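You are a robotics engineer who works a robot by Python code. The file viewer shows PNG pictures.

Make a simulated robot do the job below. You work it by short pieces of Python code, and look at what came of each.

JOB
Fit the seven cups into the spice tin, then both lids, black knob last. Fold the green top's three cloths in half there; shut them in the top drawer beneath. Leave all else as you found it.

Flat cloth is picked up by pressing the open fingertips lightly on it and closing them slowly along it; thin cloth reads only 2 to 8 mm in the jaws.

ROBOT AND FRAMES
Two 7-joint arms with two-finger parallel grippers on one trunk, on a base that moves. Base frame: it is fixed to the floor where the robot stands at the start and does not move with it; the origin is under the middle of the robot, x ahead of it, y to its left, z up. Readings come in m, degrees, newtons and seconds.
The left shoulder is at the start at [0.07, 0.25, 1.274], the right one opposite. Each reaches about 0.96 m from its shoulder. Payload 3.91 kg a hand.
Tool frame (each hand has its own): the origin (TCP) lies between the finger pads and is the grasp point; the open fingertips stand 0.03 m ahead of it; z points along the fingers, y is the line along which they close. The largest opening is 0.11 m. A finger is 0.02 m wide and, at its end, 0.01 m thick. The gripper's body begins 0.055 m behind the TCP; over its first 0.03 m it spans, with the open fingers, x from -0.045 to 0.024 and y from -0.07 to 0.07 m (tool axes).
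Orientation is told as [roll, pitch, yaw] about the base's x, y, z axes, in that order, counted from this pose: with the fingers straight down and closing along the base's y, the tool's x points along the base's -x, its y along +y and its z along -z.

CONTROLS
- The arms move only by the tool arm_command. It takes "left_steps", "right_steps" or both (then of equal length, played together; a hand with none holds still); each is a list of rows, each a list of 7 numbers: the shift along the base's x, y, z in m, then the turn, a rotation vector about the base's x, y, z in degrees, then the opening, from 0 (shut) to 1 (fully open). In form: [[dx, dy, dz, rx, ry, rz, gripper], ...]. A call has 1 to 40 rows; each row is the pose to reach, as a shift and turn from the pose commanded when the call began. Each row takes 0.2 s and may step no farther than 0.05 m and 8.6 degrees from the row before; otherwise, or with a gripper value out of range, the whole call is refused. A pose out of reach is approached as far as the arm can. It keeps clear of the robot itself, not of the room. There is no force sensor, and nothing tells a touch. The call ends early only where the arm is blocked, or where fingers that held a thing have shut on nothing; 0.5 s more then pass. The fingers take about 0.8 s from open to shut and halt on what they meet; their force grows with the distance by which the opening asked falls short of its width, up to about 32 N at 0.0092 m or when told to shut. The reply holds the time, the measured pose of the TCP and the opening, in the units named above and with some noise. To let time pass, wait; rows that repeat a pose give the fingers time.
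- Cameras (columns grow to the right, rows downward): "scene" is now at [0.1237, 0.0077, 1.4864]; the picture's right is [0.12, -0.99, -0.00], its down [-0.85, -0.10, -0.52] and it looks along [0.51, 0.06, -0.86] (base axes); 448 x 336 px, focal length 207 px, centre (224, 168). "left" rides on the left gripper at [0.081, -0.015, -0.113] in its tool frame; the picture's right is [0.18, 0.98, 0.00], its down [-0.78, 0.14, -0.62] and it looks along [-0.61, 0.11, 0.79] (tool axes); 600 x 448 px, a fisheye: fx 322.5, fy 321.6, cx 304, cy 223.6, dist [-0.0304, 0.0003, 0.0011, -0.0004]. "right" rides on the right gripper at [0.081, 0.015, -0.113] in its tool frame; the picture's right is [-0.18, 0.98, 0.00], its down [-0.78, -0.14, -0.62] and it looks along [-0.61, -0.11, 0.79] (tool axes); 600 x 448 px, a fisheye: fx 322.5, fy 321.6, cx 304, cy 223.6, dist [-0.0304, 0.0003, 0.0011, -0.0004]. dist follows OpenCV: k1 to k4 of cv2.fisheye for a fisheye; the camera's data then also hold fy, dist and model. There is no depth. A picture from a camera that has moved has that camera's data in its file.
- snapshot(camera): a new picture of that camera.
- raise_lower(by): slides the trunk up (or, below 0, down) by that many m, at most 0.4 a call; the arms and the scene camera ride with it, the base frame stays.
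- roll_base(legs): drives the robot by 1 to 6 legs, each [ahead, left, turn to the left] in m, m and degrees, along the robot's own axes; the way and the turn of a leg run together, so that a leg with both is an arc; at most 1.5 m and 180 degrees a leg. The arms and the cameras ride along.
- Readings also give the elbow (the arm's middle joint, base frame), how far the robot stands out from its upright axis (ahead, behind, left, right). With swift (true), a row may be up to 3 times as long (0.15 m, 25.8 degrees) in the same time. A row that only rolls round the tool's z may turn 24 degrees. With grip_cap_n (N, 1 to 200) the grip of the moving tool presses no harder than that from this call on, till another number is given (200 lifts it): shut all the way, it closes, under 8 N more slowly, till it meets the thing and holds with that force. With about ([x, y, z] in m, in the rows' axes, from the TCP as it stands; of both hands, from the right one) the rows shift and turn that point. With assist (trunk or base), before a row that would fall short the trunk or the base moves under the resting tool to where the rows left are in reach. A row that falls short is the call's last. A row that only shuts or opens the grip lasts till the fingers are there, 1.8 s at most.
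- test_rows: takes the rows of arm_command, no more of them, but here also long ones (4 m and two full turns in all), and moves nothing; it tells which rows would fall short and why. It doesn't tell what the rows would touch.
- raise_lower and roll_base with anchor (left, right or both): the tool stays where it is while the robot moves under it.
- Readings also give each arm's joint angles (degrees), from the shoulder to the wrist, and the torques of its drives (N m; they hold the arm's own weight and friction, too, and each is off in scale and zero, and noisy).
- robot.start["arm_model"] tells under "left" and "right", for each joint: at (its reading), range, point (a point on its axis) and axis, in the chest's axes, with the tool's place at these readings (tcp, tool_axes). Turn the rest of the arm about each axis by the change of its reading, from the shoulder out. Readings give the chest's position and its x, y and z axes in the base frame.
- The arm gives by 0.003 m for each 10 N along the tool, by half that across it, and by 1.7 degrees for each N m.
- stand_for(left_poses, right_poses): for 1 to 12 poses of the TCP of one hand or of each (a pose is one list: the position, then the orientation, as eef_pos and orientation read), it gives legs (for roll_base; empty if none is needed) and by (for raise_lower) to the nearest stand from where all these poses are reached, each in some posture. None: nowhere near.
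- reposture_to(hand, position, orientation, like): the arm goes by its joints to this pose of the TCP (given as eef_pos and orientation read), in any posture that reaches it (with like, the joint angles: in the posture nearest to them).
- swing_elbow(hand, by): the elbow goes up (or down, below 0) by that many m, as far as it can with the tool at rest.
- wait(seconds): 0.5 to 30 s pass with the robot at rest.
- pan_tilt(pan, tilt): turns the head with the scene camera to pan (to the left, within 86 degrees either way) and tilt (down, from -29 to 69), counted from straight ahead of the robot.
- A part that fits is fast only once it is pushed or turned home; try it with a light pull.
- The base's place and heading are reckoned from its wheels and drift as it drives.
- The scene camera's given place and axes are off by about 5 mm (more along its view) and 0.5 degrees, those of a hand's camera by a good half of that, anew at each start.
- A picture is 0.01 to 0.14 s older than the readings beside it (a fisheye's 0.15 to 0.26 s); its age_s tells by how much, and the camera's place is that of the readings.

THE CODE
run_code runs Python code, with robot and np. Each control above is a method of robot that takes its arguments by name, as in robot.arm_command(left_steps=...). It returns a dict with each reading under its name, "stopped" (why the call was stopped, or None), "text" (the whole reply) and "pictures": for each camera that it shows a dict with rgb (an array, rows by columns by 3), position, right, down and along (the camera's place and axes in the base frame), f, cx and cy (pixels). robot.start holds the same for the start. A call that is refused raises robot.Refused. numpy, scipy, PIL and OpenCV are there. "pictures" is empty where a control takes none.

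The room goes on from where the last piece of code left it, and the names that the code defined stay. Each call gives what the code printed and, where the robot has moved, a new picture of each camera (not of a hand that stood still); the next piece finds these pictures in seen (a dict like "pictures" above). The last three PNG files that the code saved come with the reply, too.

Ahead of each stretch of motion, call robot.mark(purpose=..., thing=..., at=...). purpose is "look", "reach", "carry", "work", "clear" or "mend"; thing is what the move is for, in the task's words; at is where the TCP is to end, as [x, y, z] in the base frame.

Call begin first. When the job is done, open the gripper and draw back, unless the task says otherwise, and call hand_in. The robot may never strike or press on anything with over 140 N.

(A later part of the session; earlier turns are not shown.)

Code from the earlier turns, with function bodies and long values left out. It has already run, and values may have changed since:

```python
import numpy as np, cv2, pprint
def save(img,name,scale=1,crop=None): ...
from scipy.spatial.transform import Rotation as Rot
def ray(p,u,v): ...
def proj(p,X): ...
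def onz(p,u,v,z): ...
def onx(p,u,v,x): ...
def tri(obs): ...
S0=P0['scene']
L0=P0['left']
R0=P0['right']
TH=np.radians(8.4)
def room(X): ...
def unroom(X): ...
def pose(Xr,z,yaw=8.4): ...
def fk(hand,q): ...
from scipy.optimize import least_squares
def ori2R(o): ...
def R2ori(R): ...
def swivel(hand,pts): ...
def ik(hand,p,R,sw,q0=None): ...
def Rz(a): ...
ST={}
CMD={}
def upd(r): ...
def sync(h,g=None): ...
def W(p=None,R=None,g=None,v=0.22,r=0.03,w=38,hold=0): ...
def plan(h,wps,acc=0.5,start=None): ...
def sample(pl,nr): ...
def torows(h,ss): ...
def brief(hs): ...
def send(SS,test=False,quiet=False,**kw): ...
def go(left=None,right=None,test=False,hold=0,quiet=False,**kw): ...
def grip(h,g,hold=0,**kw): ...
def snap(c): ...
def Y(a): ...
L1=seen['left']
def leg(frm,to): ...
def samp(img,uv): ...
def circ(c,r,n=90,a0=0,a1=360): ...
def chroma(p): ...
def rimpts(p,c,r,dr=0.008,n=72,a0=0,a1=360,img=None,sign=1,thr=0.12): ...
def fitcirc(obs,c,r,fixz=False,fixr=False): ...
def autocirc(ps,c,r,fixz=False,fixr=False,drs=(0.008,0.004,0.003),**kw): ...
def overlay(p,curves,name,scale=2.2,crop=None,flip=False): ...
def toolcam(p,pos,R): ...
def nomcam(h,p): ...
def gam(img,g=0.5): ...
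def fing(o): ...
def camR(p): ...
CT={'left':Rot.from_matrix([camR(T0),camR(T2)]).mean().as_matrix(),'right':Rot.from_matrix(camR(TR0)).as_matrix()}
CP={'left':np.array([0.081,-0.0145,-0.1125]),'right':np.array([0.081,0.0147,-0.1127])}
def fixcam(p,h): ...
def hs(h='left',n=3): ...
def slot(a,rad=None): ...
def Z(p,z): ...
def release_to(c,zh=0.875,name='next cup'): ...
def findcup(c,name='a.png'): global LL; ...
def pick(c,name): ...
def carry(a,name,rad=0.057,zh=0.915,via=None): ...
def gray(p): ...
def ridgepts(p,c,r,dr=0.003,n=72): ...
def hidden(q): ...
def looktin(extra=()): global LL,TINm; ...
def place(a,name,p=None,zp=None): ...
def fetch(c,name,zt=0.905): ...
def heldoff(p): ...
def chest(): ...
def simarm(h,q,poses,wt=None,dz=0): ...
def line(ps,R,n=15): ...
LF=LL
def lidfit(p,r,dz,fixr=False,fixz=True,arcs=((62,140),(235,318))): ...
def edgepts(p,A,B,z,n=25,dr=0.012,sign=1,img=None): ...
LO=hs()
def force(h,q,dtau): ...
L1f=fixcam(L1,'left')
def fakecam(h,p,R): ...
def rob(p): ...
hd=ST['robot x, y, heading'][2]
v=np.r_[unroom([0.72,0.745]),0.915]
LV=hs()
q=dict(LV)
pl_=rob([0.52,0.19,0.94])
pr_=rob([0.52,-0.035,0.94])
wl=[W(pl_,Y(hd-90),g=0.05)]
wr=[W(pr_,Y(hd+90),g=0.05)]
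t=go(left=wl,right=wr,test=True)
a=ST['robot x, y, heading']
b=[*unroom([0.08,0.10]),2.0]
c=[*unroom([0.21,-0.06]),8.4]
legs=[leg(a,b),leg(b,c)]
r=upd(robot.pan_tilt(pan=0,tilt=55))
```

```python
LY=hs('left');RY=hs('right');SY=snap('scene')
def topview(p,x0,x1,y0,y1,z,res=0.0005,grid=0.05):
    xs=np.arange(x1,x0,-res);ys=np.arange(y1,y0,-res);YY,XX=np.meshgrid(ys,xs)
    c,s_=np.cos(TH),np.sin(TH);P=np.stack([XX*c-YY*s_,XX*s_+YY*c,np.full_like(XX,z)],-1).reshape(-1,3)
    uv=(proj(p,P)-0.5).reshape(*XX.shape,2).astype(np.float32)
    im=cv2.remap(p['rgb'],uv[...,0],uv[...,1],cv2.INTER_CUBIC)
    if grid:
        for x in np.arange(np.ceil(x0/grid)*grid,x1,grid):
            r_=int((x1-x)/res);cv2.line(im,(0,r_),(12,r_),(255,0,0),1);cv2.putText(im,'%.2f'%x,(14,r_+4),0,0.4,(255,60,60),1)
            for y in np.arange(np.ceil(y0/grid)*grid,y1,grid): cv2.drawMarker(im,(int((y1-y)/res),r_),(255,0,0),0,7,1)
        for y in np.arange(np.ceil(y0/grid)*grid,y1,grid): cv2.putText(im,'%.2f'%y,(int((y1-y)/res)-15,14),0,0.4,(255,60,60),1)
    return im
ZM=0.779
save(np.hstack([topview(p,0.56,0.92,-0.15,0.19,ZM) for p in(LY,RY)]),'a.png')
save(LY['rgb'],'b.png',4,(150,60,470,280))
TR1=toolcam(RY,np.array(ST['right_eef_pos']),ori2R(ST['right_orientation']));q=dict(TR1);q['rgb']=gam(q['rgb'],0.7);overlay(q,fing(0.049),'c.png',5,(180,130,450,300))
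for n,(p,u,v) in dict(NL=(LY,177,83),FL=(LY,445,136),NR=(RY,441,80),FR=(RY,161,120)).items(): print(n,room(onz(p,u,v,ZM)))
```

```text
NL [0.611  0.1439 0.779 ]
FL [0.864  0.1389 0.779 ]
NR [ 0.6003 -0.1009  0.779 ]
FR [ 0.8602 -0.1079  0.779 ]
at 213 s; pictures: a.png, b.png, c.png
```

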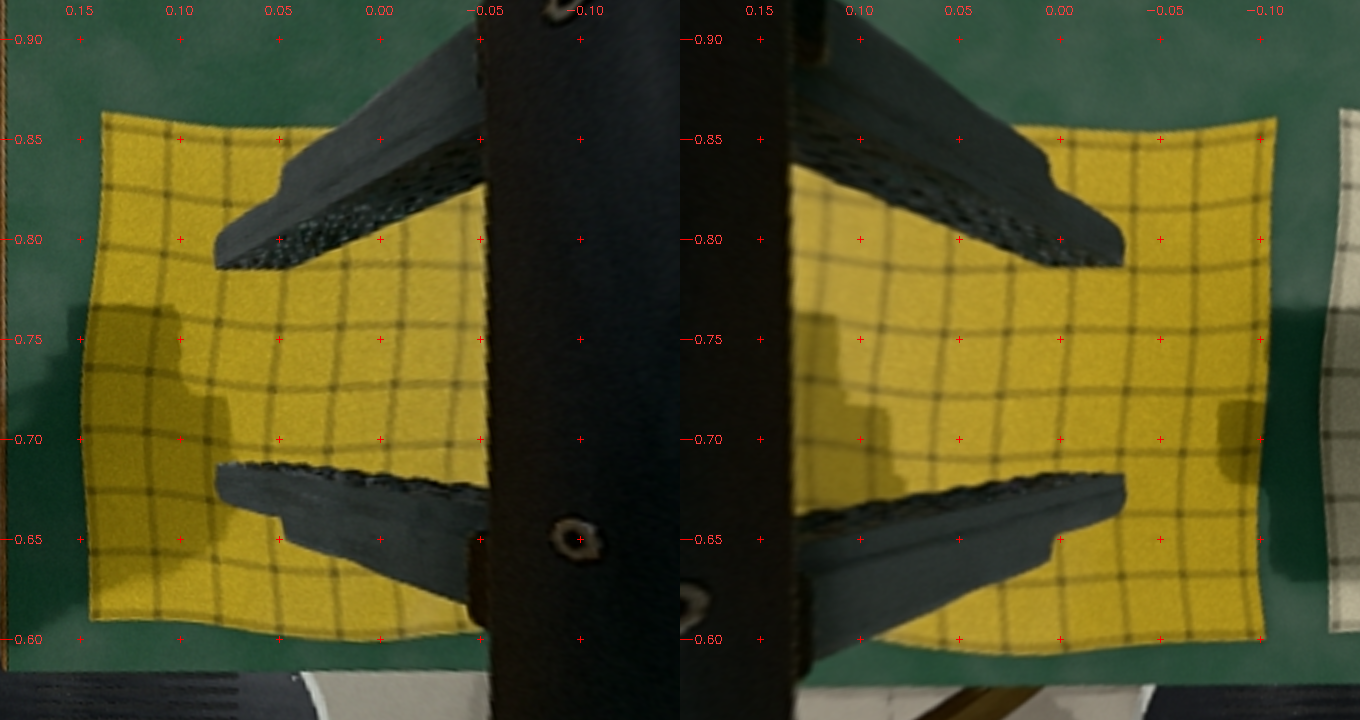

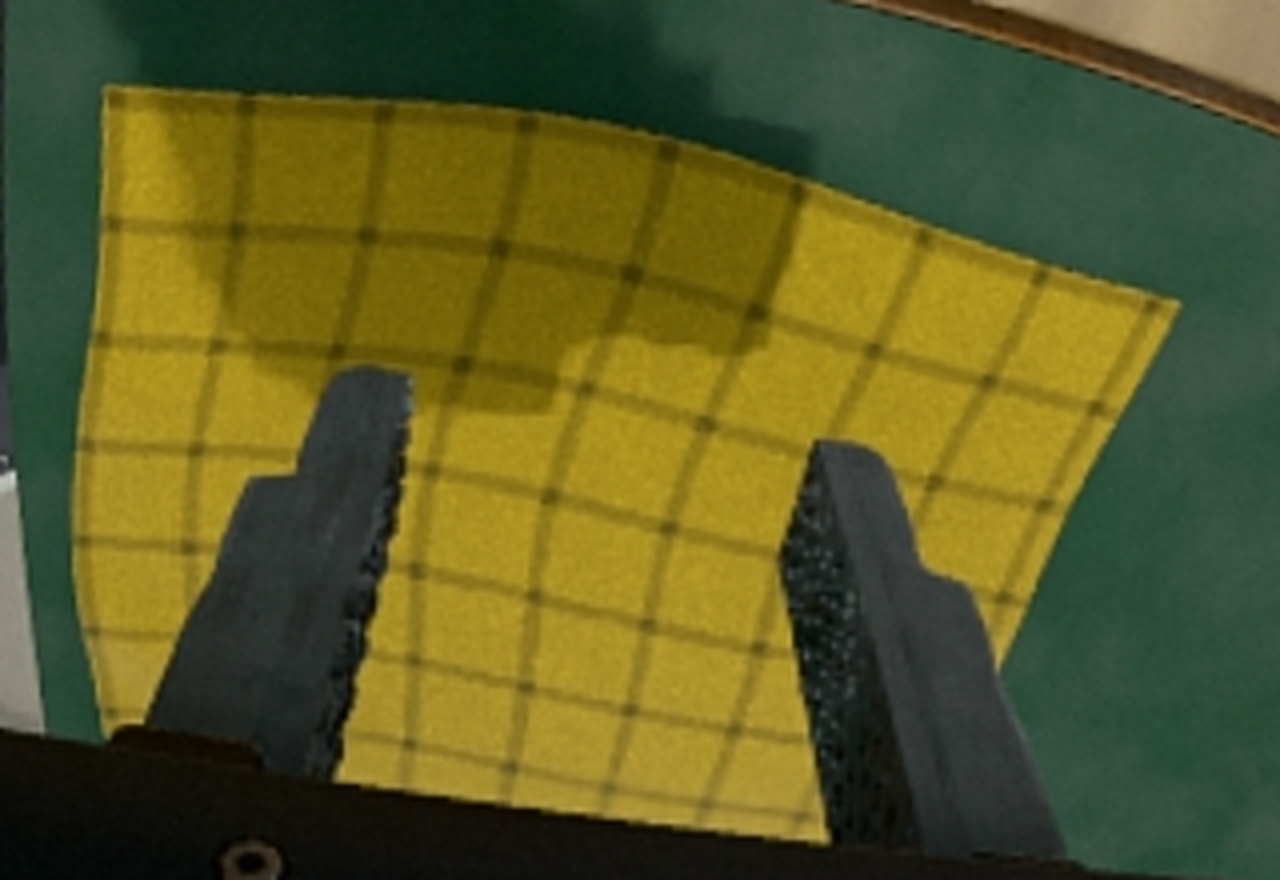

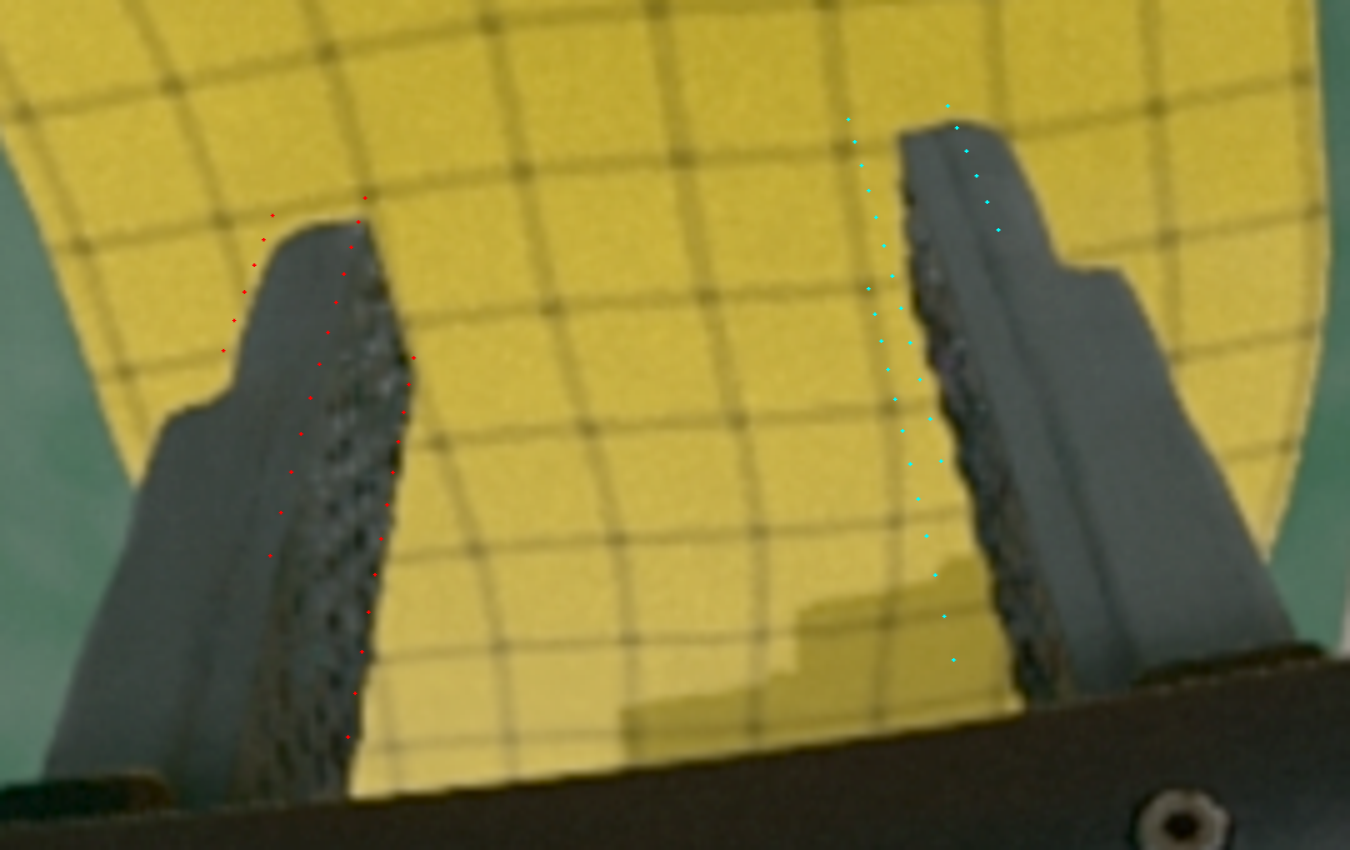

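```python
def camfrom(h,x):
    q=dict(L0 if h=='left' else R0);q['position']=CP[h]+x[:3];M=Rot.from_rotvec(x[3:]).as_matrix()@CT[h];q['right'],q['down'],q['along']=M.T;return q
def ccent(img,u,v,r=9):
    g=gam(img,0.6).astype(float).mean(2);u0,v0=int(round(u)),int(round(v));w=g[v0-r:v0+r+1,u0-r:u0+r+1];w=np.clip(w-np.median(w)-8,0,None)>0
    w=cv2.morphologyEx(w.astype(np.uint8),cv2.MORPH_CLOSE,np.ones((7,7),np.uint8));ys,xs=np.nonzero(w);return (u0-r+(xs.min()+xs.max()+1)/2,v0-r+(ys.min()+ys.max()+1)/2)
scL=np.array([(295,576),(468,608),(903,655),(1037,661)])/2.2;scR=np.array([(276,706),(423,704),(916,650),(1101,610)])/2.2
fL=[((0.01,-0.055,0.03),(195.3,146.3)),((0.01,0.055,0.03),(406.6,179.8)),((-0.01,-0.055,0.03),(195.0,180.0)),((-0.01,0.055,0.03),(395.7,208.6)),((0.01,-0.0082,0.03),(286.4,158.6)),((0.01,0.0082,0.03),(321.7,165.0)),((-0.01,0.0082,0.03),(314.3,195))]
fR=[((0.01,-0.055,0.03),(196.5,185.5)),((0.01,0.055,0.03),(421.4,148.6)),((-0.01,-0.055,0.03),(208.5,213.5)),((-0.01,0.055,0.03),(421.4,182)),((0.01,-0.0245,0.03),(253.6,174.4)),((0.01,0.0245,0.03),(360,156.6)),((-0.01,-0.0245,0.03),(262.6,203.5))]
def resid(x):
    xs,z1,y1,y2,dw=x[12:17];SC=np.array([[xs,-y1,z1],[xs,-y2,z1],[xs,y2,z1],[xs,y1,z1]]);out=[]
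    for h,xx,sc,ff in(('left',x[:6],scL,fL),('right',x[6:12],scR,fR)):
        q=camfrom(h,xx);out.append((proj(q,SC)-sc).ravel()/0.5)
        P=np.array([a for a,b in ff]);P[:,1]+=np.sign(P[:,1])*dw
        out.append((proj(q,P)-np.array([b for a,b in ff])).ravel()/1.0)
        al=CT[h][:,2];t=xx[:3];out.append((t-al*(t@al))/0.003);out.append([t@al/0.007]);out.append(xx[3:]/np.radians(0.35))
    out.append([(xs-0.024)/0.002,dw/0.0007]);return np.concatenate(out)
o=least_squares(resid,np.r_[np.zeros(12),0.024,-0.05,0.05,0.025,0],x_scale=0.001)
print(o.x[:3]*1000,np.degrees(o.x[3:6]));print(o.x[6:9]*1000,np.degrees(o.x[9:12]));print(o.x[12:]);print(np.round(o.fun,1))
CAL={'left':o.x[:6].copy(),'right':o.x[6:12].copy()}
```

```text
[ 1.5718  0.538  -2.3851] [-0.3023 -0.1873 -0.1192]
[-2.2028 -3.8452  7.3282] [-0.3634  0.0302 -0.0291]
[ 0.0241 -0.0644  0.0461  0.0253  0.0011]
[-0.1  0.8 -0.1 -0.8 -0.  -0.3 -0.   0.2  0.1  0.2  0.3 -0.1  0.2 -0.2 -0.7  0.6 -0.4 -0.3  0.8 -0.9  0.5  1.4 -0.   0.3 -0.1 -0.4 -0.9 -0.5 -0.3
 -0.   0.3 -0.  -0.3 -0.3 -0.4  0.2  0.6  0.  -1.7 -0.2 -0.7  0.9  1.4 -0.5  0.9 -0.2 -1.8 -0.3 -1.   0.9  2.5  0.8 -1.   0.5  1.1 -1.   0.1 -0.1
  0.1  1.6]
at 213 s; pictures: none, as the robot has not moved
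```

```python
def hs(h='left',n=2):
    ps=[snap(h) for _ in range(n)];p=dict(ps[-1])
    p['rgb']=np.mean([q['rgb'].astype(float) for q in ps],0).round().astype(np.uint8)
    Rt=camR(p)@CT[h].T;x=CAL[h];p['Rt']=Rt;p['tcp']=np.array(ST[h+'_eef_pos'])
    p['position']=np.array(p['position'])+Rt@x[:3]
    M=Rt@Rot.from_rotvec(x[3:]).as_matrix()@CT[h];p['right'],p['down'],p['along']=M.T
    return p
LY=hs('left');RY=hs('right')
def hp(im): 
    g=im.astype(np.float32).mean(2);g=np.log(g+5);return cv2.GaussianBlur(g,(0,0),1.5)-cv2.GaussianBlur(g,(0,0),6)
for z in(0.772,0.776,0.780,0.784):
    A=hp(topview(LY,0.69,0.775,-0.04,0.08,z,grid=0));B=hp(topview(RY,0.69,0.775,-0.04,0.08,z,grid=0))
    m=cv2.matchTemplate(A,B[25:-25,25:-25],cv2.TM_CCOEFF_NORMED);i,j=np.unravel_index(m.argmax(),m.shape);print(z,'L-R dX %.4f dY %.4f'%(-(i-25)*0.0005,-(j-25)*0.0005),m.max())
for n,(p,u,v) in dict(NL=(LY,176.5,81.5),FL=(LY,445,135),NR=(RY,441,80),FR=(RY,161,120)).items(): print(n,room(onz(p,u,v,ZM)))
print(room(ST['left_eef_pos']),room(ST['right_eef_pos']))
```

```text
0.772 L-R dX 0.0030 dY -0.0125 0.48778436
0.776 L-R dX 0.0035 dY -0.0090 0.9374031
0.78 L-R dX 0.0030 dY -0.0030 0.9318354
0.784 L-R dX 0.0030 dY 0.0025 0.9413303
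NL [0.6105 0.1452 0.779 ]
FL [0.8664 0.1399 0.779 ]
NR [ 0.6052 -0.1006  0.779 ]
FR [ 0.8579 -0.1077  0.779 ]
[0.7263 0.1368 0.9393] [ 0.7265 -0.0909  0.9394]
at 213 s; pictures: none, as the robot has not moved
```

```python
RL=Y(8.4-90);RRt=Y(8.4+90)
def U(x,y,z): return np.r_[unroom([x,y]),z]
OP=0.046
gl=(0.862-0.006-OP/2,0.118);gr=(0.855-0.006-OP/2,-0.086)
wl=[W(U(*gl,0.865),RL,g=OP,r=0.03),W(U(*gl,0.820),v=0.1)];wr=[W(U(*gr,0.865),RRt,g=OP,r=0.03),W(U(*gr,0.820),v=0.1)]
t=go(left=wl,right=wr,test=True);assert 'every row' in t['text']
robot.mark(purpose='reach',thing='far corners of the yellow cloth',at=U(*gl,0.81).tolist())
go(left=wl,right=wr,hold=1)
LY2=hs('left');RY2=hs('right')
for nm,a,b,reg in(('L',LY,LY2,(0.70,0.77,0.09,0.16)),('R',RY,RY2,(0.70,0.77,-0.12,-0.05))):
    for z in(0.776,0.780,0.784,0.788):
        A=hp(topview(a,*reg,z,grid=0));B=hp(topview(b,*reg,z,grid=0))
        m=cv2.matchTemplate(A,B[20:-20,20:-20],cv2.TM_CCOEFF_NORMED);i,j=np.unravel_index(m.argmax(),m.shape);print(nm,z,'dX %.4f dY %.4f'%(-(i-20)*0.0005,-(j-20)*0.0005),m.max())
```

```text
test 7 rows: every row is in reach
left pos [0.8065, 0.2378, 0.82] err [-0.3 -0.6  0. ] ori [0.1, -0.1, -81.3] open 0.0468 
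   q [46.5, 27.3, -59.8, 80.4, 51.7, -88.9, -46.7] elbow(room) [0.5473 0.3579 1.0299] tq [22.48, 5.14, 7.64, 5.52, -0.29, 0.19, -0.2]
right pos [0.8296, 0.0348, 0.8194] err [-0.1 -0.8 -0.6] ori [0.1, 0.1, 98.3] open 0.046 
   q [55.2, 13.1, -74.5, 72.4, 55.7, -85.5, -34.0] elbow(room) [ 0.6017 -0.3822  1.0519] tq [23.8, -0.97, 7.2, 6.72, 0.05, -0.04, -0.14]
t 214.6 chest [0.2174, -0.0271, 1.2727] stopped None
L 0.776 dX 0.0055 dY 0.0015 0.88331616
L 0.78 dX 0.0025 dY 0.0015 0.8932912
L 0.784 dX 0.0005 dY 0.0010 0.8756282
L 0.788 dX -0.0025 dY 0.0005 0.841226
R 0.776 dX 0.0040 dY -0.0010 0.86735773
R 0.78 dX 0.0015 dY 0.0000 0.87518525
R 0.784 dX -0.0010 dY 0.0005 0.8943642
R 0.788 dX -0.0035 dY 0.0015 0.8820444
at 215 s; pictures: scene, right, left
```

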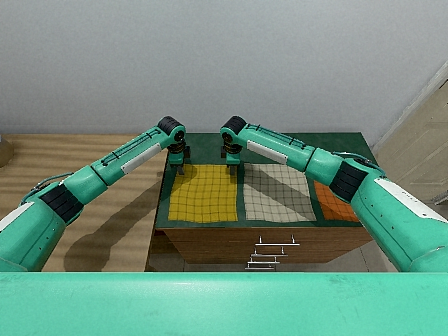

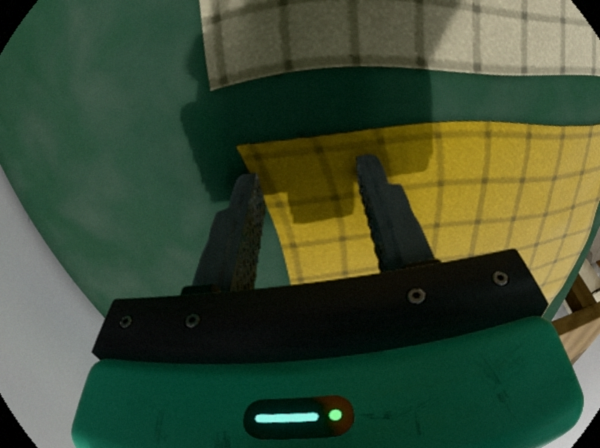

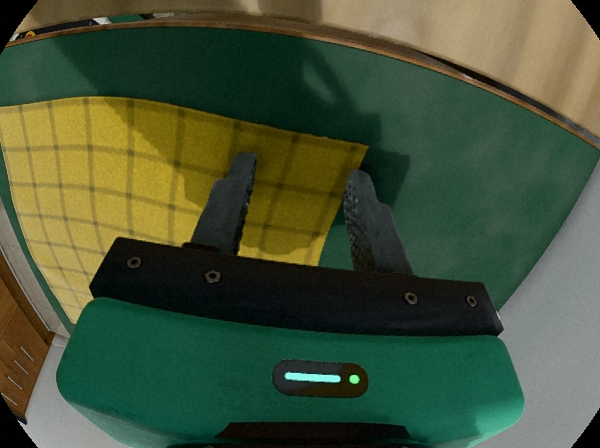

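```python
ZC=0.783
def foot(im,h,x1,y1,res,op=None,c=None):
    c=room(ST[h+'_eef_pos']) if c is None else c;op=ST[h+'_opening'] if op is None else op
    for sg in(-1,1):
        a=(c[0]+sg*op/2,c[1]-0.01);b=(c[0]+sg*(op/2+0.01),c[1]+0.01)
        cv2.rectangle(im,(int((y1-a[1])/res),int((x1-a[0])/res)),(int((y1-b[1])/res),int((x1-b[0])/res)),(0,255,255),1)
    return im
A=foot(topview(LY2,0.72,0.90,0.03,0.18,ZC,0.00025,0.02),'left',0.90,0.18,0.00025)
B=foot(topview(RY2,0.72,0.90,-0.15,0.0,ZC,0.00025,0.02),'right',0.90,0.0,0.00025)
save(np.hstack([A,B]),'a.png')
```

```text
at 215 s; pictures: a.png
```

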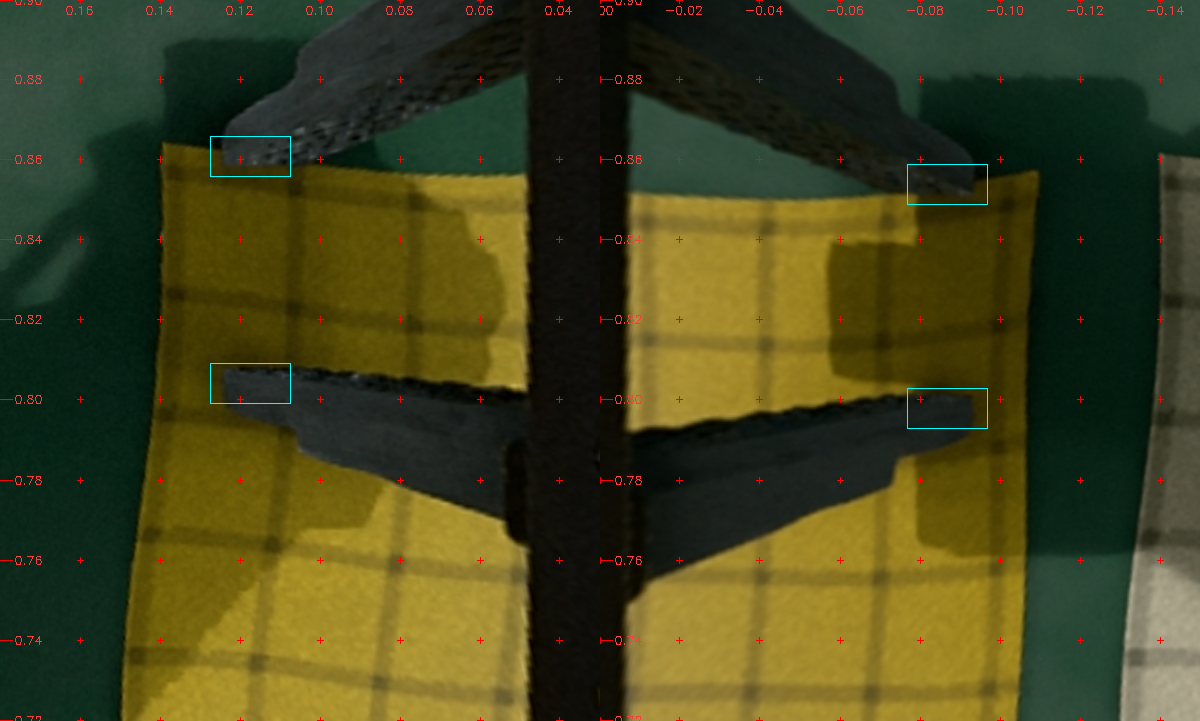

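```python
def both(fn,n,**kw): return send({h:[fn(h,(i+1)/n) for i in range(n)] for h in('left','right')},**kw)
def errz(h): return ST[h+'_eef_pos'][2]-CMD[h]['p'][2]
def touch(z0,e0,press=0.0017,zmin=0.803):
    tgt={h:z0[h] for h in z0}
    for it in range(6):
        send({h:[(Z(CMD[h]['p'],tgt[h]),CMD[h]['R'],CMD[h]['g'])] for h in tgt},quiet=True)
        print({h:(round(CMD[h]['p'][2],4),ST[h+'_eef_pos'][2],round(errz(h)*1000,1)) for h in tgt},ST['left_joint torques'][:4],ST['right_joint torques'][:4])
        done=True
        for h in tgt:
            if errz(h)-e0[h]<press-0.0004 and tgt[h]>zmin: tgt[h]-=0.0018;done=False
        if done: break
robot.mark(purpose='reach',thing='far corners of the yellow cloth',at=U(*gl,0.81).tolist())
touch({'left':0.812,'right':0.812},{'left':0.0,'right':-0.0004})
```

```text
{'left': (np.float64(0.812), 0.8149, np.float64(2.9)), 'right': (np.float64(0.812), 0.8121, np.float64(0.1))} [19.13, 2.96, 4.8, 4.52] [23.15, -1.61, 7.03, 6.72]
{'left': (np.float64(0.812), 0.8149, np.float64(2.9)), 'right': (np.float64(0.8102), 0.8115, np.float64(1.3))} [19.21, 3.34, 5.08, 4.07] [21.1, -2.13, 6.34, 5.58]
at 216 s; pictures: scene, right, left
```

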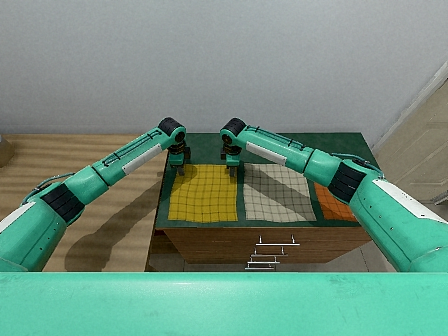

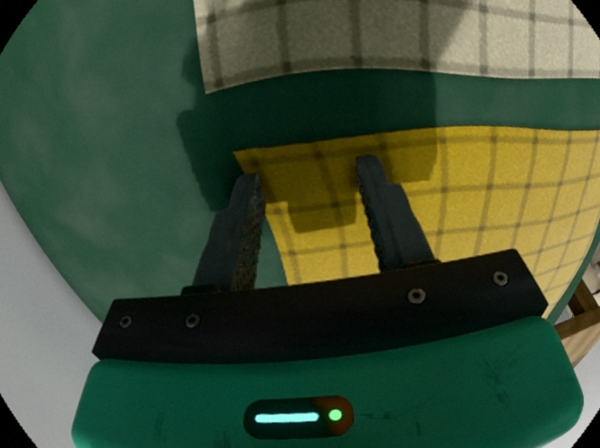

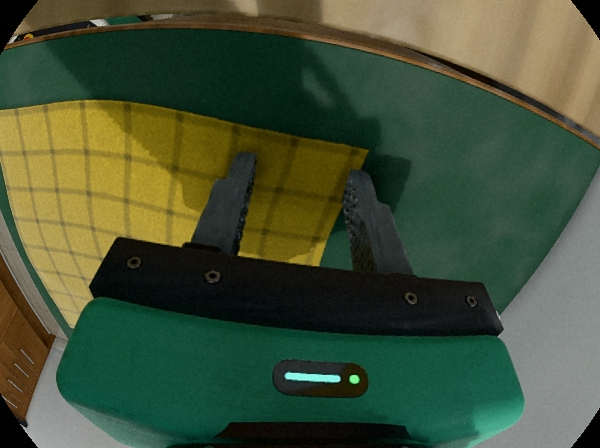

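```python
def pinch(shift,n=9,op=None):
    c={h:dict(CMD[h]) for h in CMD}
    SS={h:[(c[h]['p']+U(shift*min(1,(i+1)/n),0,0),c[h]['R'],c[h]['g']*max(0,1-(i+1)/n)) for i in range(n+2)] for h in c}
    return send(SS,grip_cap_n=200)
robot.mark(purpose='work',thing='pinch the far corners of the yellow cloth',at=U(gl[0]-0.016,gl[1],0.812).tolist())
r=pinch(-0.016)
LY3=hs('left');RY3=hs('right')
save(np.hstack([gam(LY3['rgb'][80:290,170:440],0.7),gam(RY3['rgb'][80:290,170:440],0.7)]),'a.png',2.5)
```

```text
left pos [0.7934, 0.2354, 0.8149] err [ 2.4 -0.7  2.9] ori [0.5, 0.1, -81.7] open 0.0025 
   q [45.1, 28.3, -60.1, 83.0, 50.7, -88.7, -45.5] elbow(room) [0.539  0.3642 1.0261] tq [15.71, 4.85, 4.37, 4.73, 0.5, -0.49, -0.24]
right pos [0.8146, 0.0337, 0.8116] err [0.7 0.5 1.4] ori [0.0, 0.1, 98.4] open 0.0 
   q [53.8, 13.9, -74.9, 74.8, 54.8, -85.4, -32.5] elbow(room) [ 0.5948 -0.3871  1.0449] tq [19.89, -0.94, 5.79, 6.27, 0.48, -0.35, -0.16]
t 218.5 chest [0.2174, -0.0272, 1.2726] stopped None
at 219 s; pictures: scene, right, left, a.png
```

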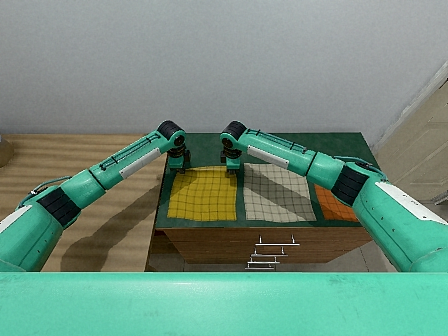

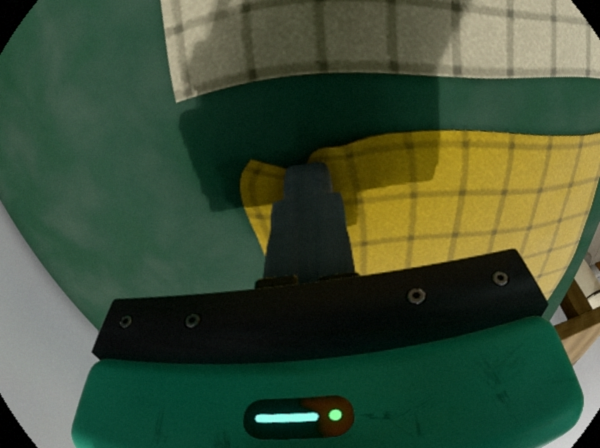

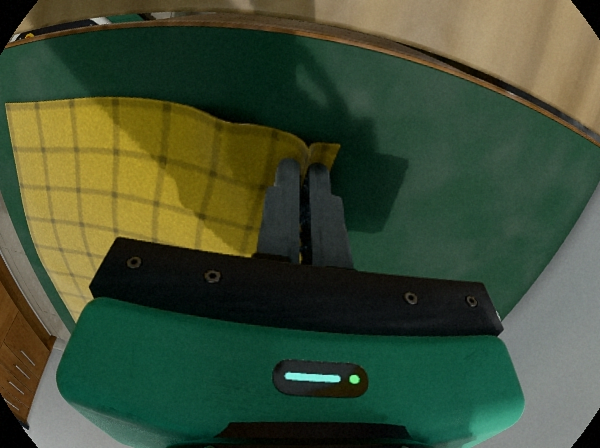

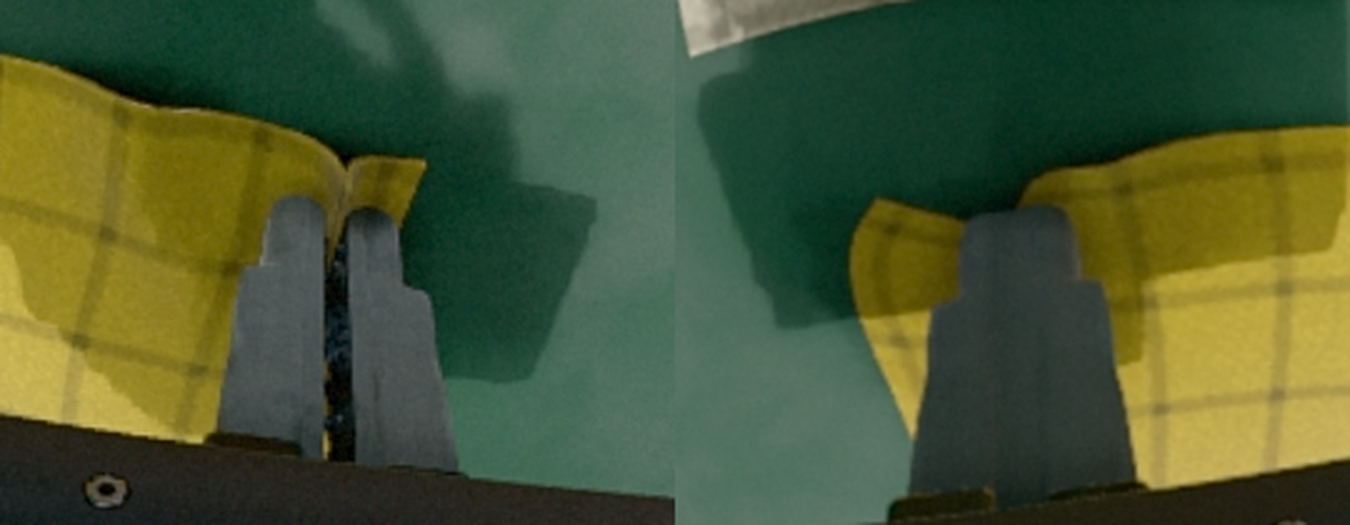

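```python
robot.mark(purpose='work',thing='lift the yellow cloth corner',at=Z(CMD['right']['p'],0.828).tolist())
go(right=[W(Z(CMD['right']['p'],0.828),v=0.06)],hold=1)
RY4=hs('right');SY=snap('scene')
save(gam(RY4['rgb'][60:300,150:470],0.7),'a.png',4);save(SY['rgb'],'b.png',8,(150,135,270,235))
```

```text
right pos [0.8139, 0.0331, 0.8278] err [ 0.  -0.1 -0.2] ori [0.2, 0.1, 98.4] open 0.0 
   q [54.6, 14.4, -74.2, 76.7, 55.5, -87.2, -31.8] elbow(room) [ 0.5973 -0.3914  1.0501] tq [23.38, -1.46, 7.6, 6.14, 0.11, -0.2, -0.17]
t 219.4 chest [0.2173, -0.0272, 1.2725] stopped None
at 219 s; pictures: scene, right, a.png, b.png
```

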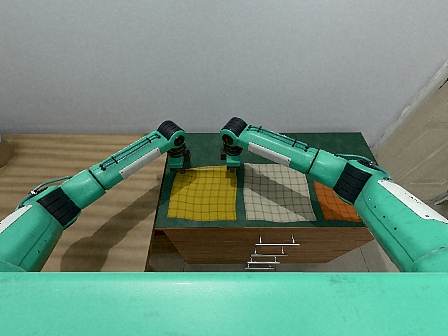

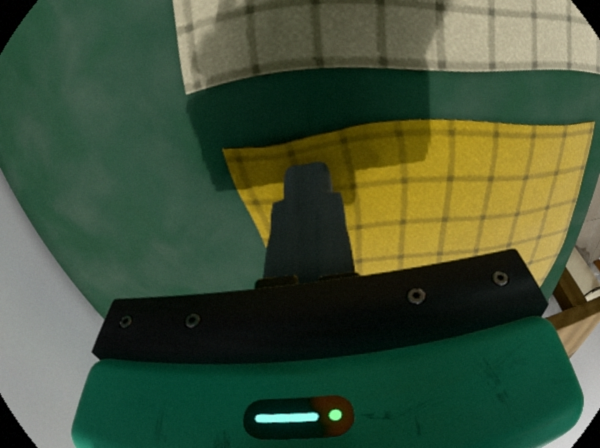

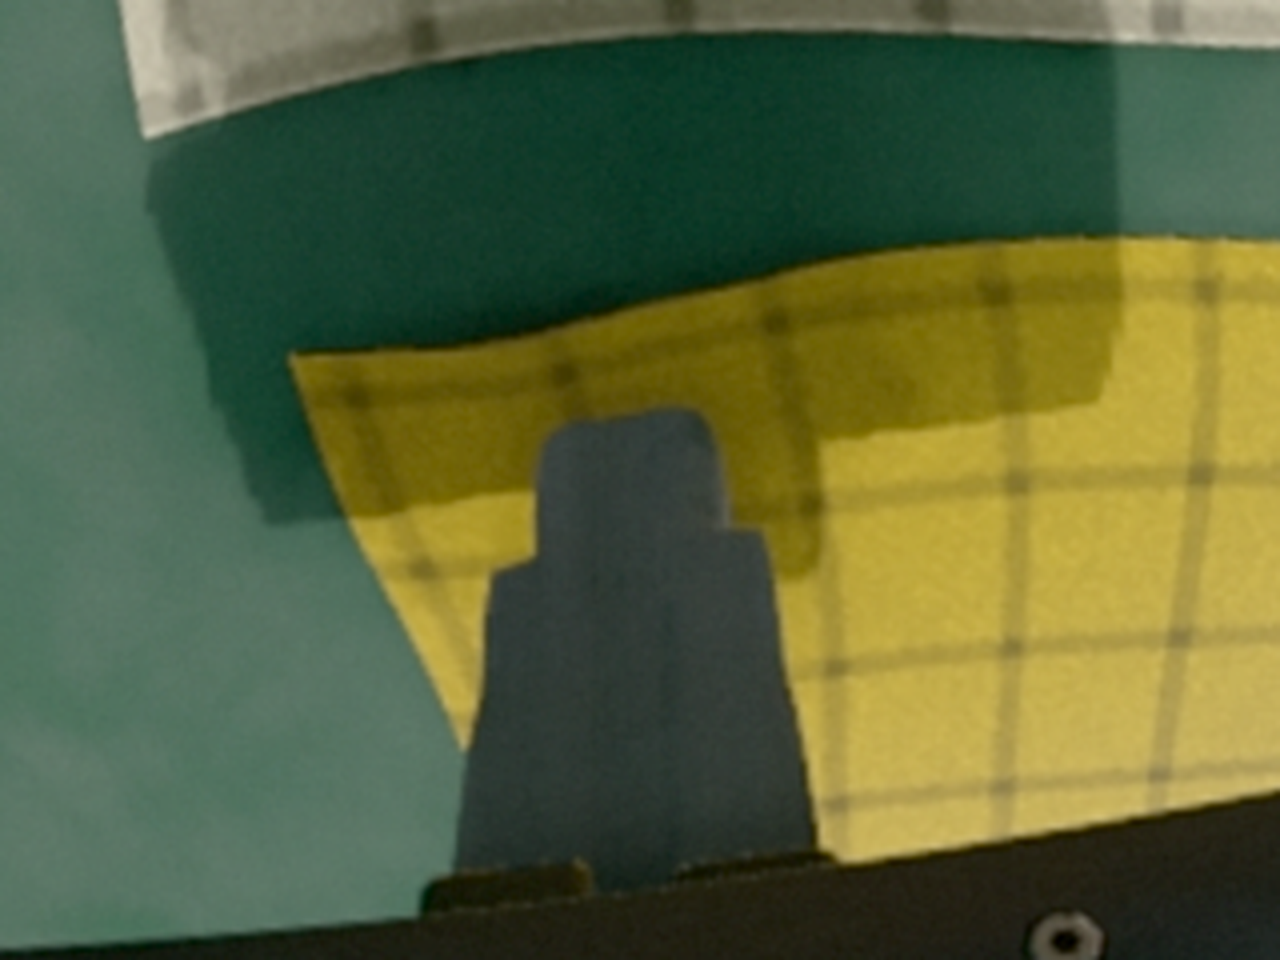

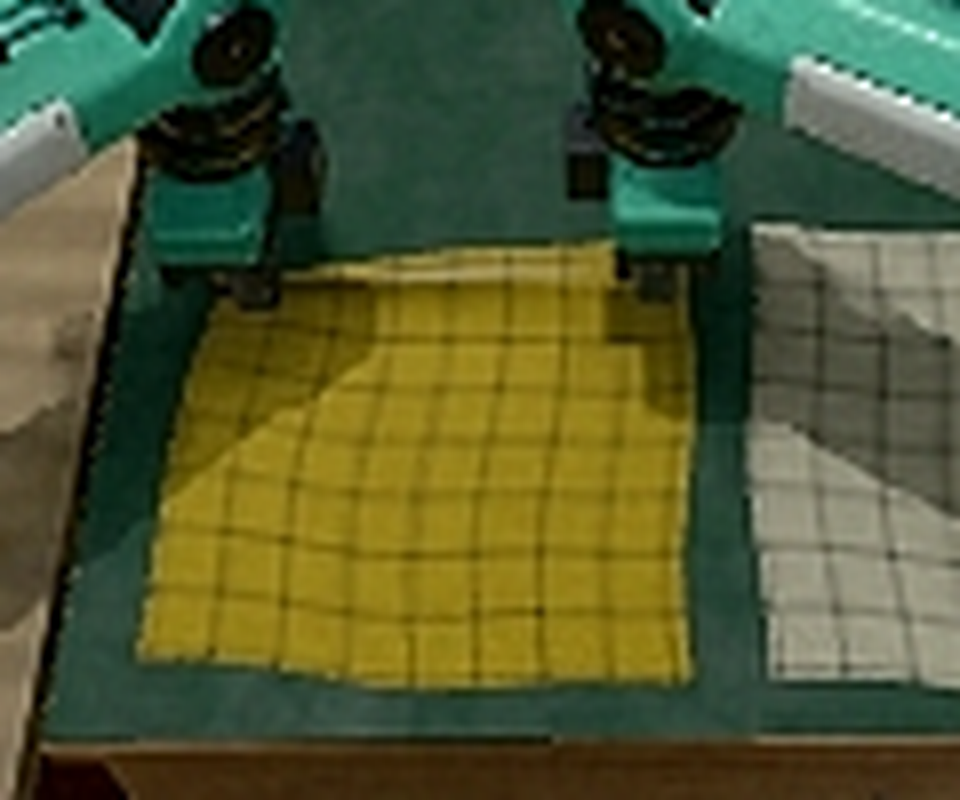

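```python
B=foot(topview(RY4,0.72,0.90,-0.15,0.03,ZC,0.00025,0.02),'right',0.90,0.03,0.00025,op=0.046)
A=foot(topview(LY3,0.72,0.90,0.03,0.18,ZC+0.002,0.00025,0.02),'left',0.90,0.18,0.00025)
save(np.hstack([A,B]),'a.png')
```

```text
at 219 s; pictures: a.png
```

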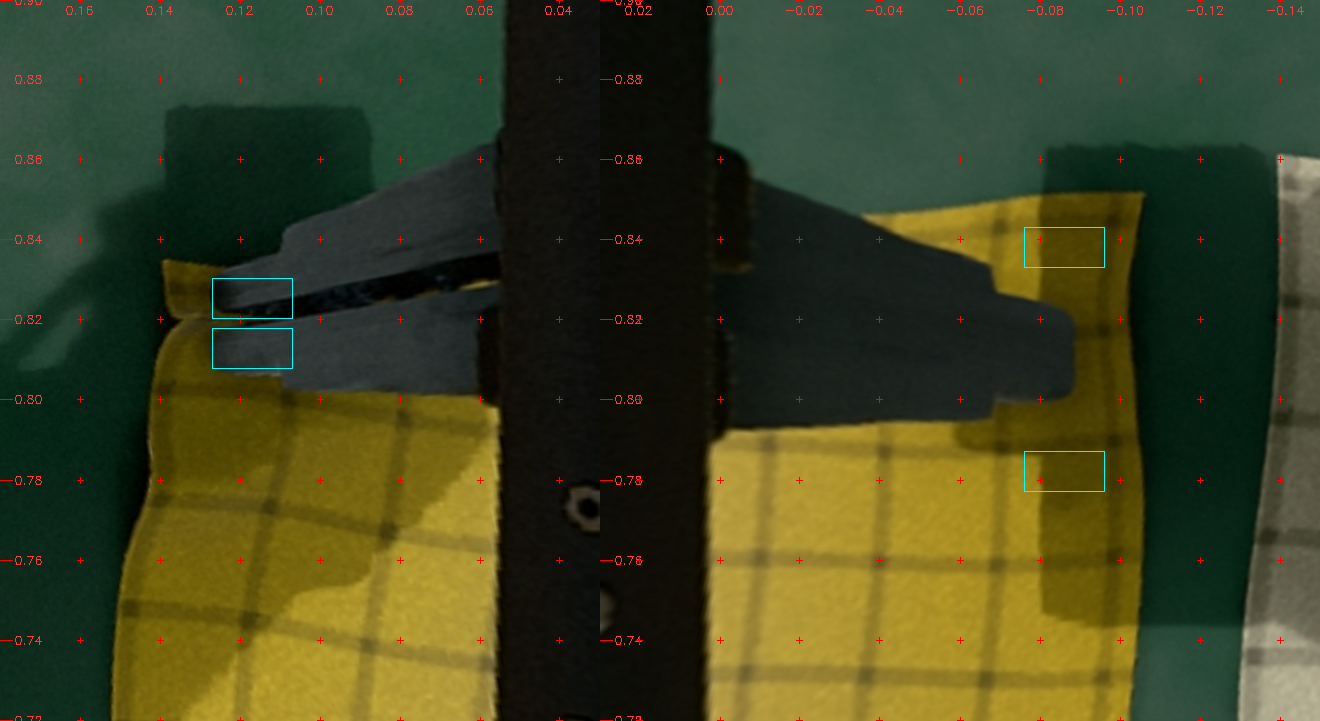

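```python
def pinch(shift,n=9,hands=('left','right')):
    c={h:dict(CMD[h]) for h in hands}
    SS={h:[(c[h]['p']+U(shift*min(1,(i+1)/n),0,0),c[h]['R'],c[h]['g']*max(0,1-(i+1)/n)) for i in range(n+2)] for h in c}
    return send(SS,grip_cap_n=200)
gr=(0.819,-0.084)
robot.mark(purpose='mend',thing='right far corner of the yellow cloth',at=U(*gr,0.811).tolist())
go(right=[W(U(*gr,0.824),g=0.048,v=0.05),W(U(*gr,0.8083),v=0.04)],hold=1)
r=pinch(-0.008,hands=('right',))
RY5=hs('right');save(gam(RY5['rgb'][60:300,150:470],0.7),'a.png',3)
```

```text
right pos [0.8226, 0.0363, 0.8114] err [ 0.1 -0.2  3.1] ori [-0.2, 0.1, 98.4] open 0.0475 
   q [54.1, 12.9, -74.6, 72.8, 54.6, -85.0, -33.6] elbow(room) [ 0.5975 -0.3814  1.046 ] tq [19.85, -1.64, 5.09, 5.42, 0.1, 0.02, -0.19]
t 220.5 chest [0.2166, -0.0274, 1.2731] stopped None
right pos [0.8164, 0.0355, 0.8112] err [1.8 0.1 2.9] ori [-0.2, -0.1, 98.6] open 0.0024 
   q [54.3, 13.8, -75.6, 74.4, 55.2, -84.6, -32.6] elbow(room) [ 0.5971 -0.3864  1.047 ] tq [18.13, -0.31, 3.82, 5.44, 0.66, -0.71, -0.15]
t 224.4 chest [0.2171, -0.027, 1.2729] stopped None
at 224 s; pictures: scene, right, a.png
```

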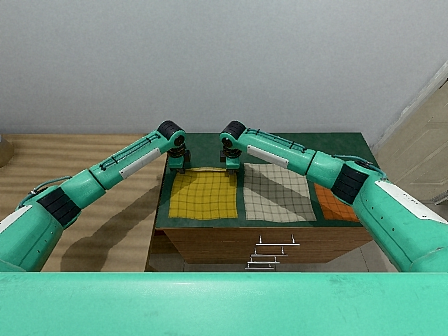

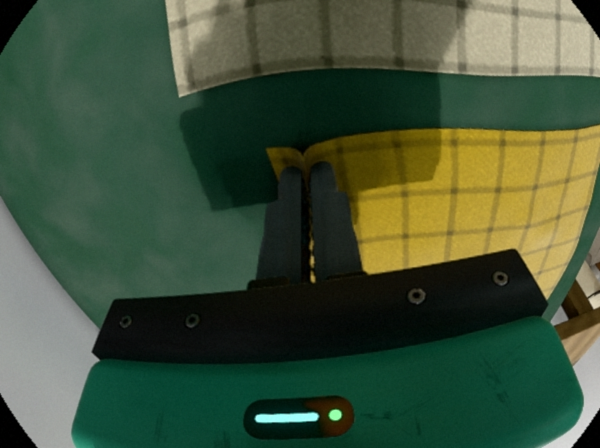

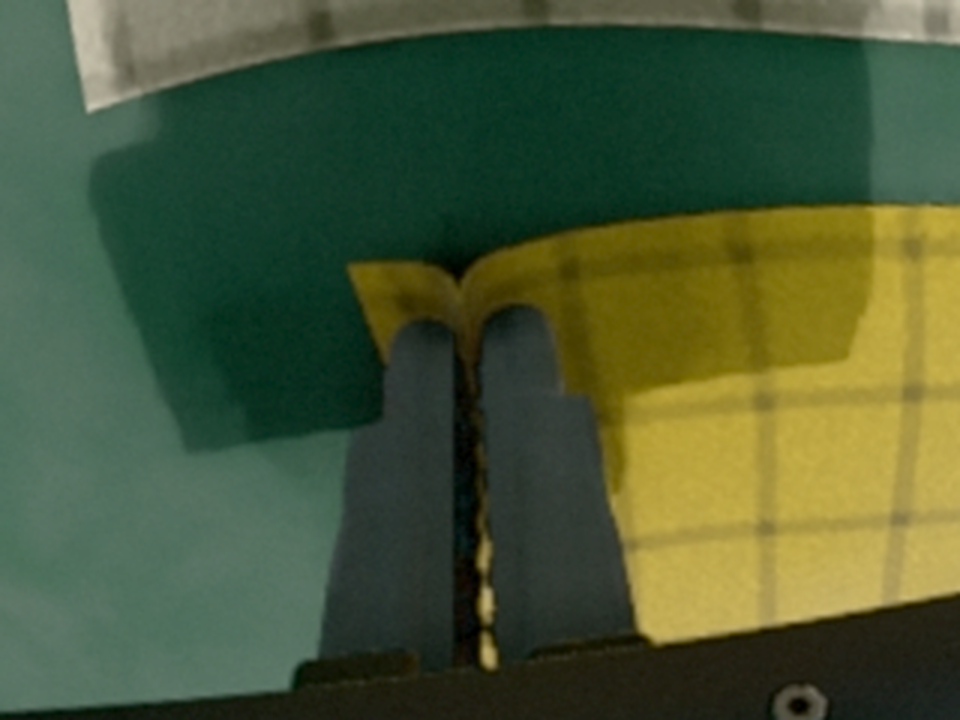

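```python
print('NL',room(onz(LY3,6,103,ZC)))
YAX=U(0,1,0)
def tiltR(R0_,deg): return Rot.from_rotvec(-np.radians(deg)*YAX).as_matrix()@R0_   # fingers point away from the robot
print(room(tiltR(RL,40)[:,2]))
R0s={'left':RL,'right':RRt}
def tip(h): return room(CMD[h]['p']+0.03*CMD[h]['R'][:,2])
def tcp_for(tp,R): return U(*tp)-0.03*R[:,2]
def foldrows(h,xe,ye,ze=0.801,H=0.06,tilt=40,n=16):
    t0=tip(h);ss=[]
    for i in range(n):
        u=(i+1)/n;u=0.5*u+0.5*(3*u*u-2*u**3);a=np.pi*u;w=(1-np.cos(a))/2
        tp=[t0[0]+(xe-t0[0])*w,t0[1]+(ye-t0[1])*w,t0[2]+(ze-t0[2])*w+H*np.sin(a)]
        R=tiltR(R0s[h],tilt*min(1,max(0,(u-0.1)/0.8)));ss.append((tcp_for(tp,R),R,0))
    return ss
SS={'left':foldrows('left',0.672,0.123,H=0.055),'right':foldrows('right',0.665,-0.080,ze=0.798,H=0.055)}
t=send(SS,test=True);assert 'every row' in t['text']
robot.mark(purpose='work',thing='fold the yellow cloth in half',at=SS['left'][-1][0].tolist())
r=send({h:v+v[-1:] for h,v in SS.items()})
LY6=hs('left');RY6=hs('right');SY=snap('scene');save(SY['rgb'],'b.png',8,(150,150,270,250))
save(np.vstack([gam(LY6['rgb'][:300],0.7),gam(RY6['rgb'][:300],0.7)]),'a.png',2)
```

```text
NL [0.6228 0.1509 0.783 ]
[ 0.6428  0.     -0.766 ]
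test 16 rows: every row is in reach
left pos [0.6275, 0.2163, 0.8242] err [-0.2 -0.7  0.2] ori [39.9, 0.0, -81.5] open 0.0025 
   q [21.4, 45.8, -68.4, 123.9, -2.9, -75.5, -14.0] elbow(room) [0.3899 0.4641 1.0027] tq [10.57, 8.84, 5.46, 7.53, -0.8, 0.26, -0.29]
right pos [0.6502, 0.0147, 0.8207] err [-0.3 -0.5 -0.3] ori [-40.0, 0.0, 98.5] open 0.0024 
   q [43.2, 23.4, -94.7, 114.1, 1.2, -90.4, 4.2] elbow(room) [ 0.5309 -0.4504  0.998 ] tq [15.28, 0.19, 6.17, 8.17, -0.55, -0.08, -0.22]
t 228.1 chest [0.2155, -0.0271, 1.2718] stopped None
at 228 s; pictures: scene, right, left, b.png, a.png
```

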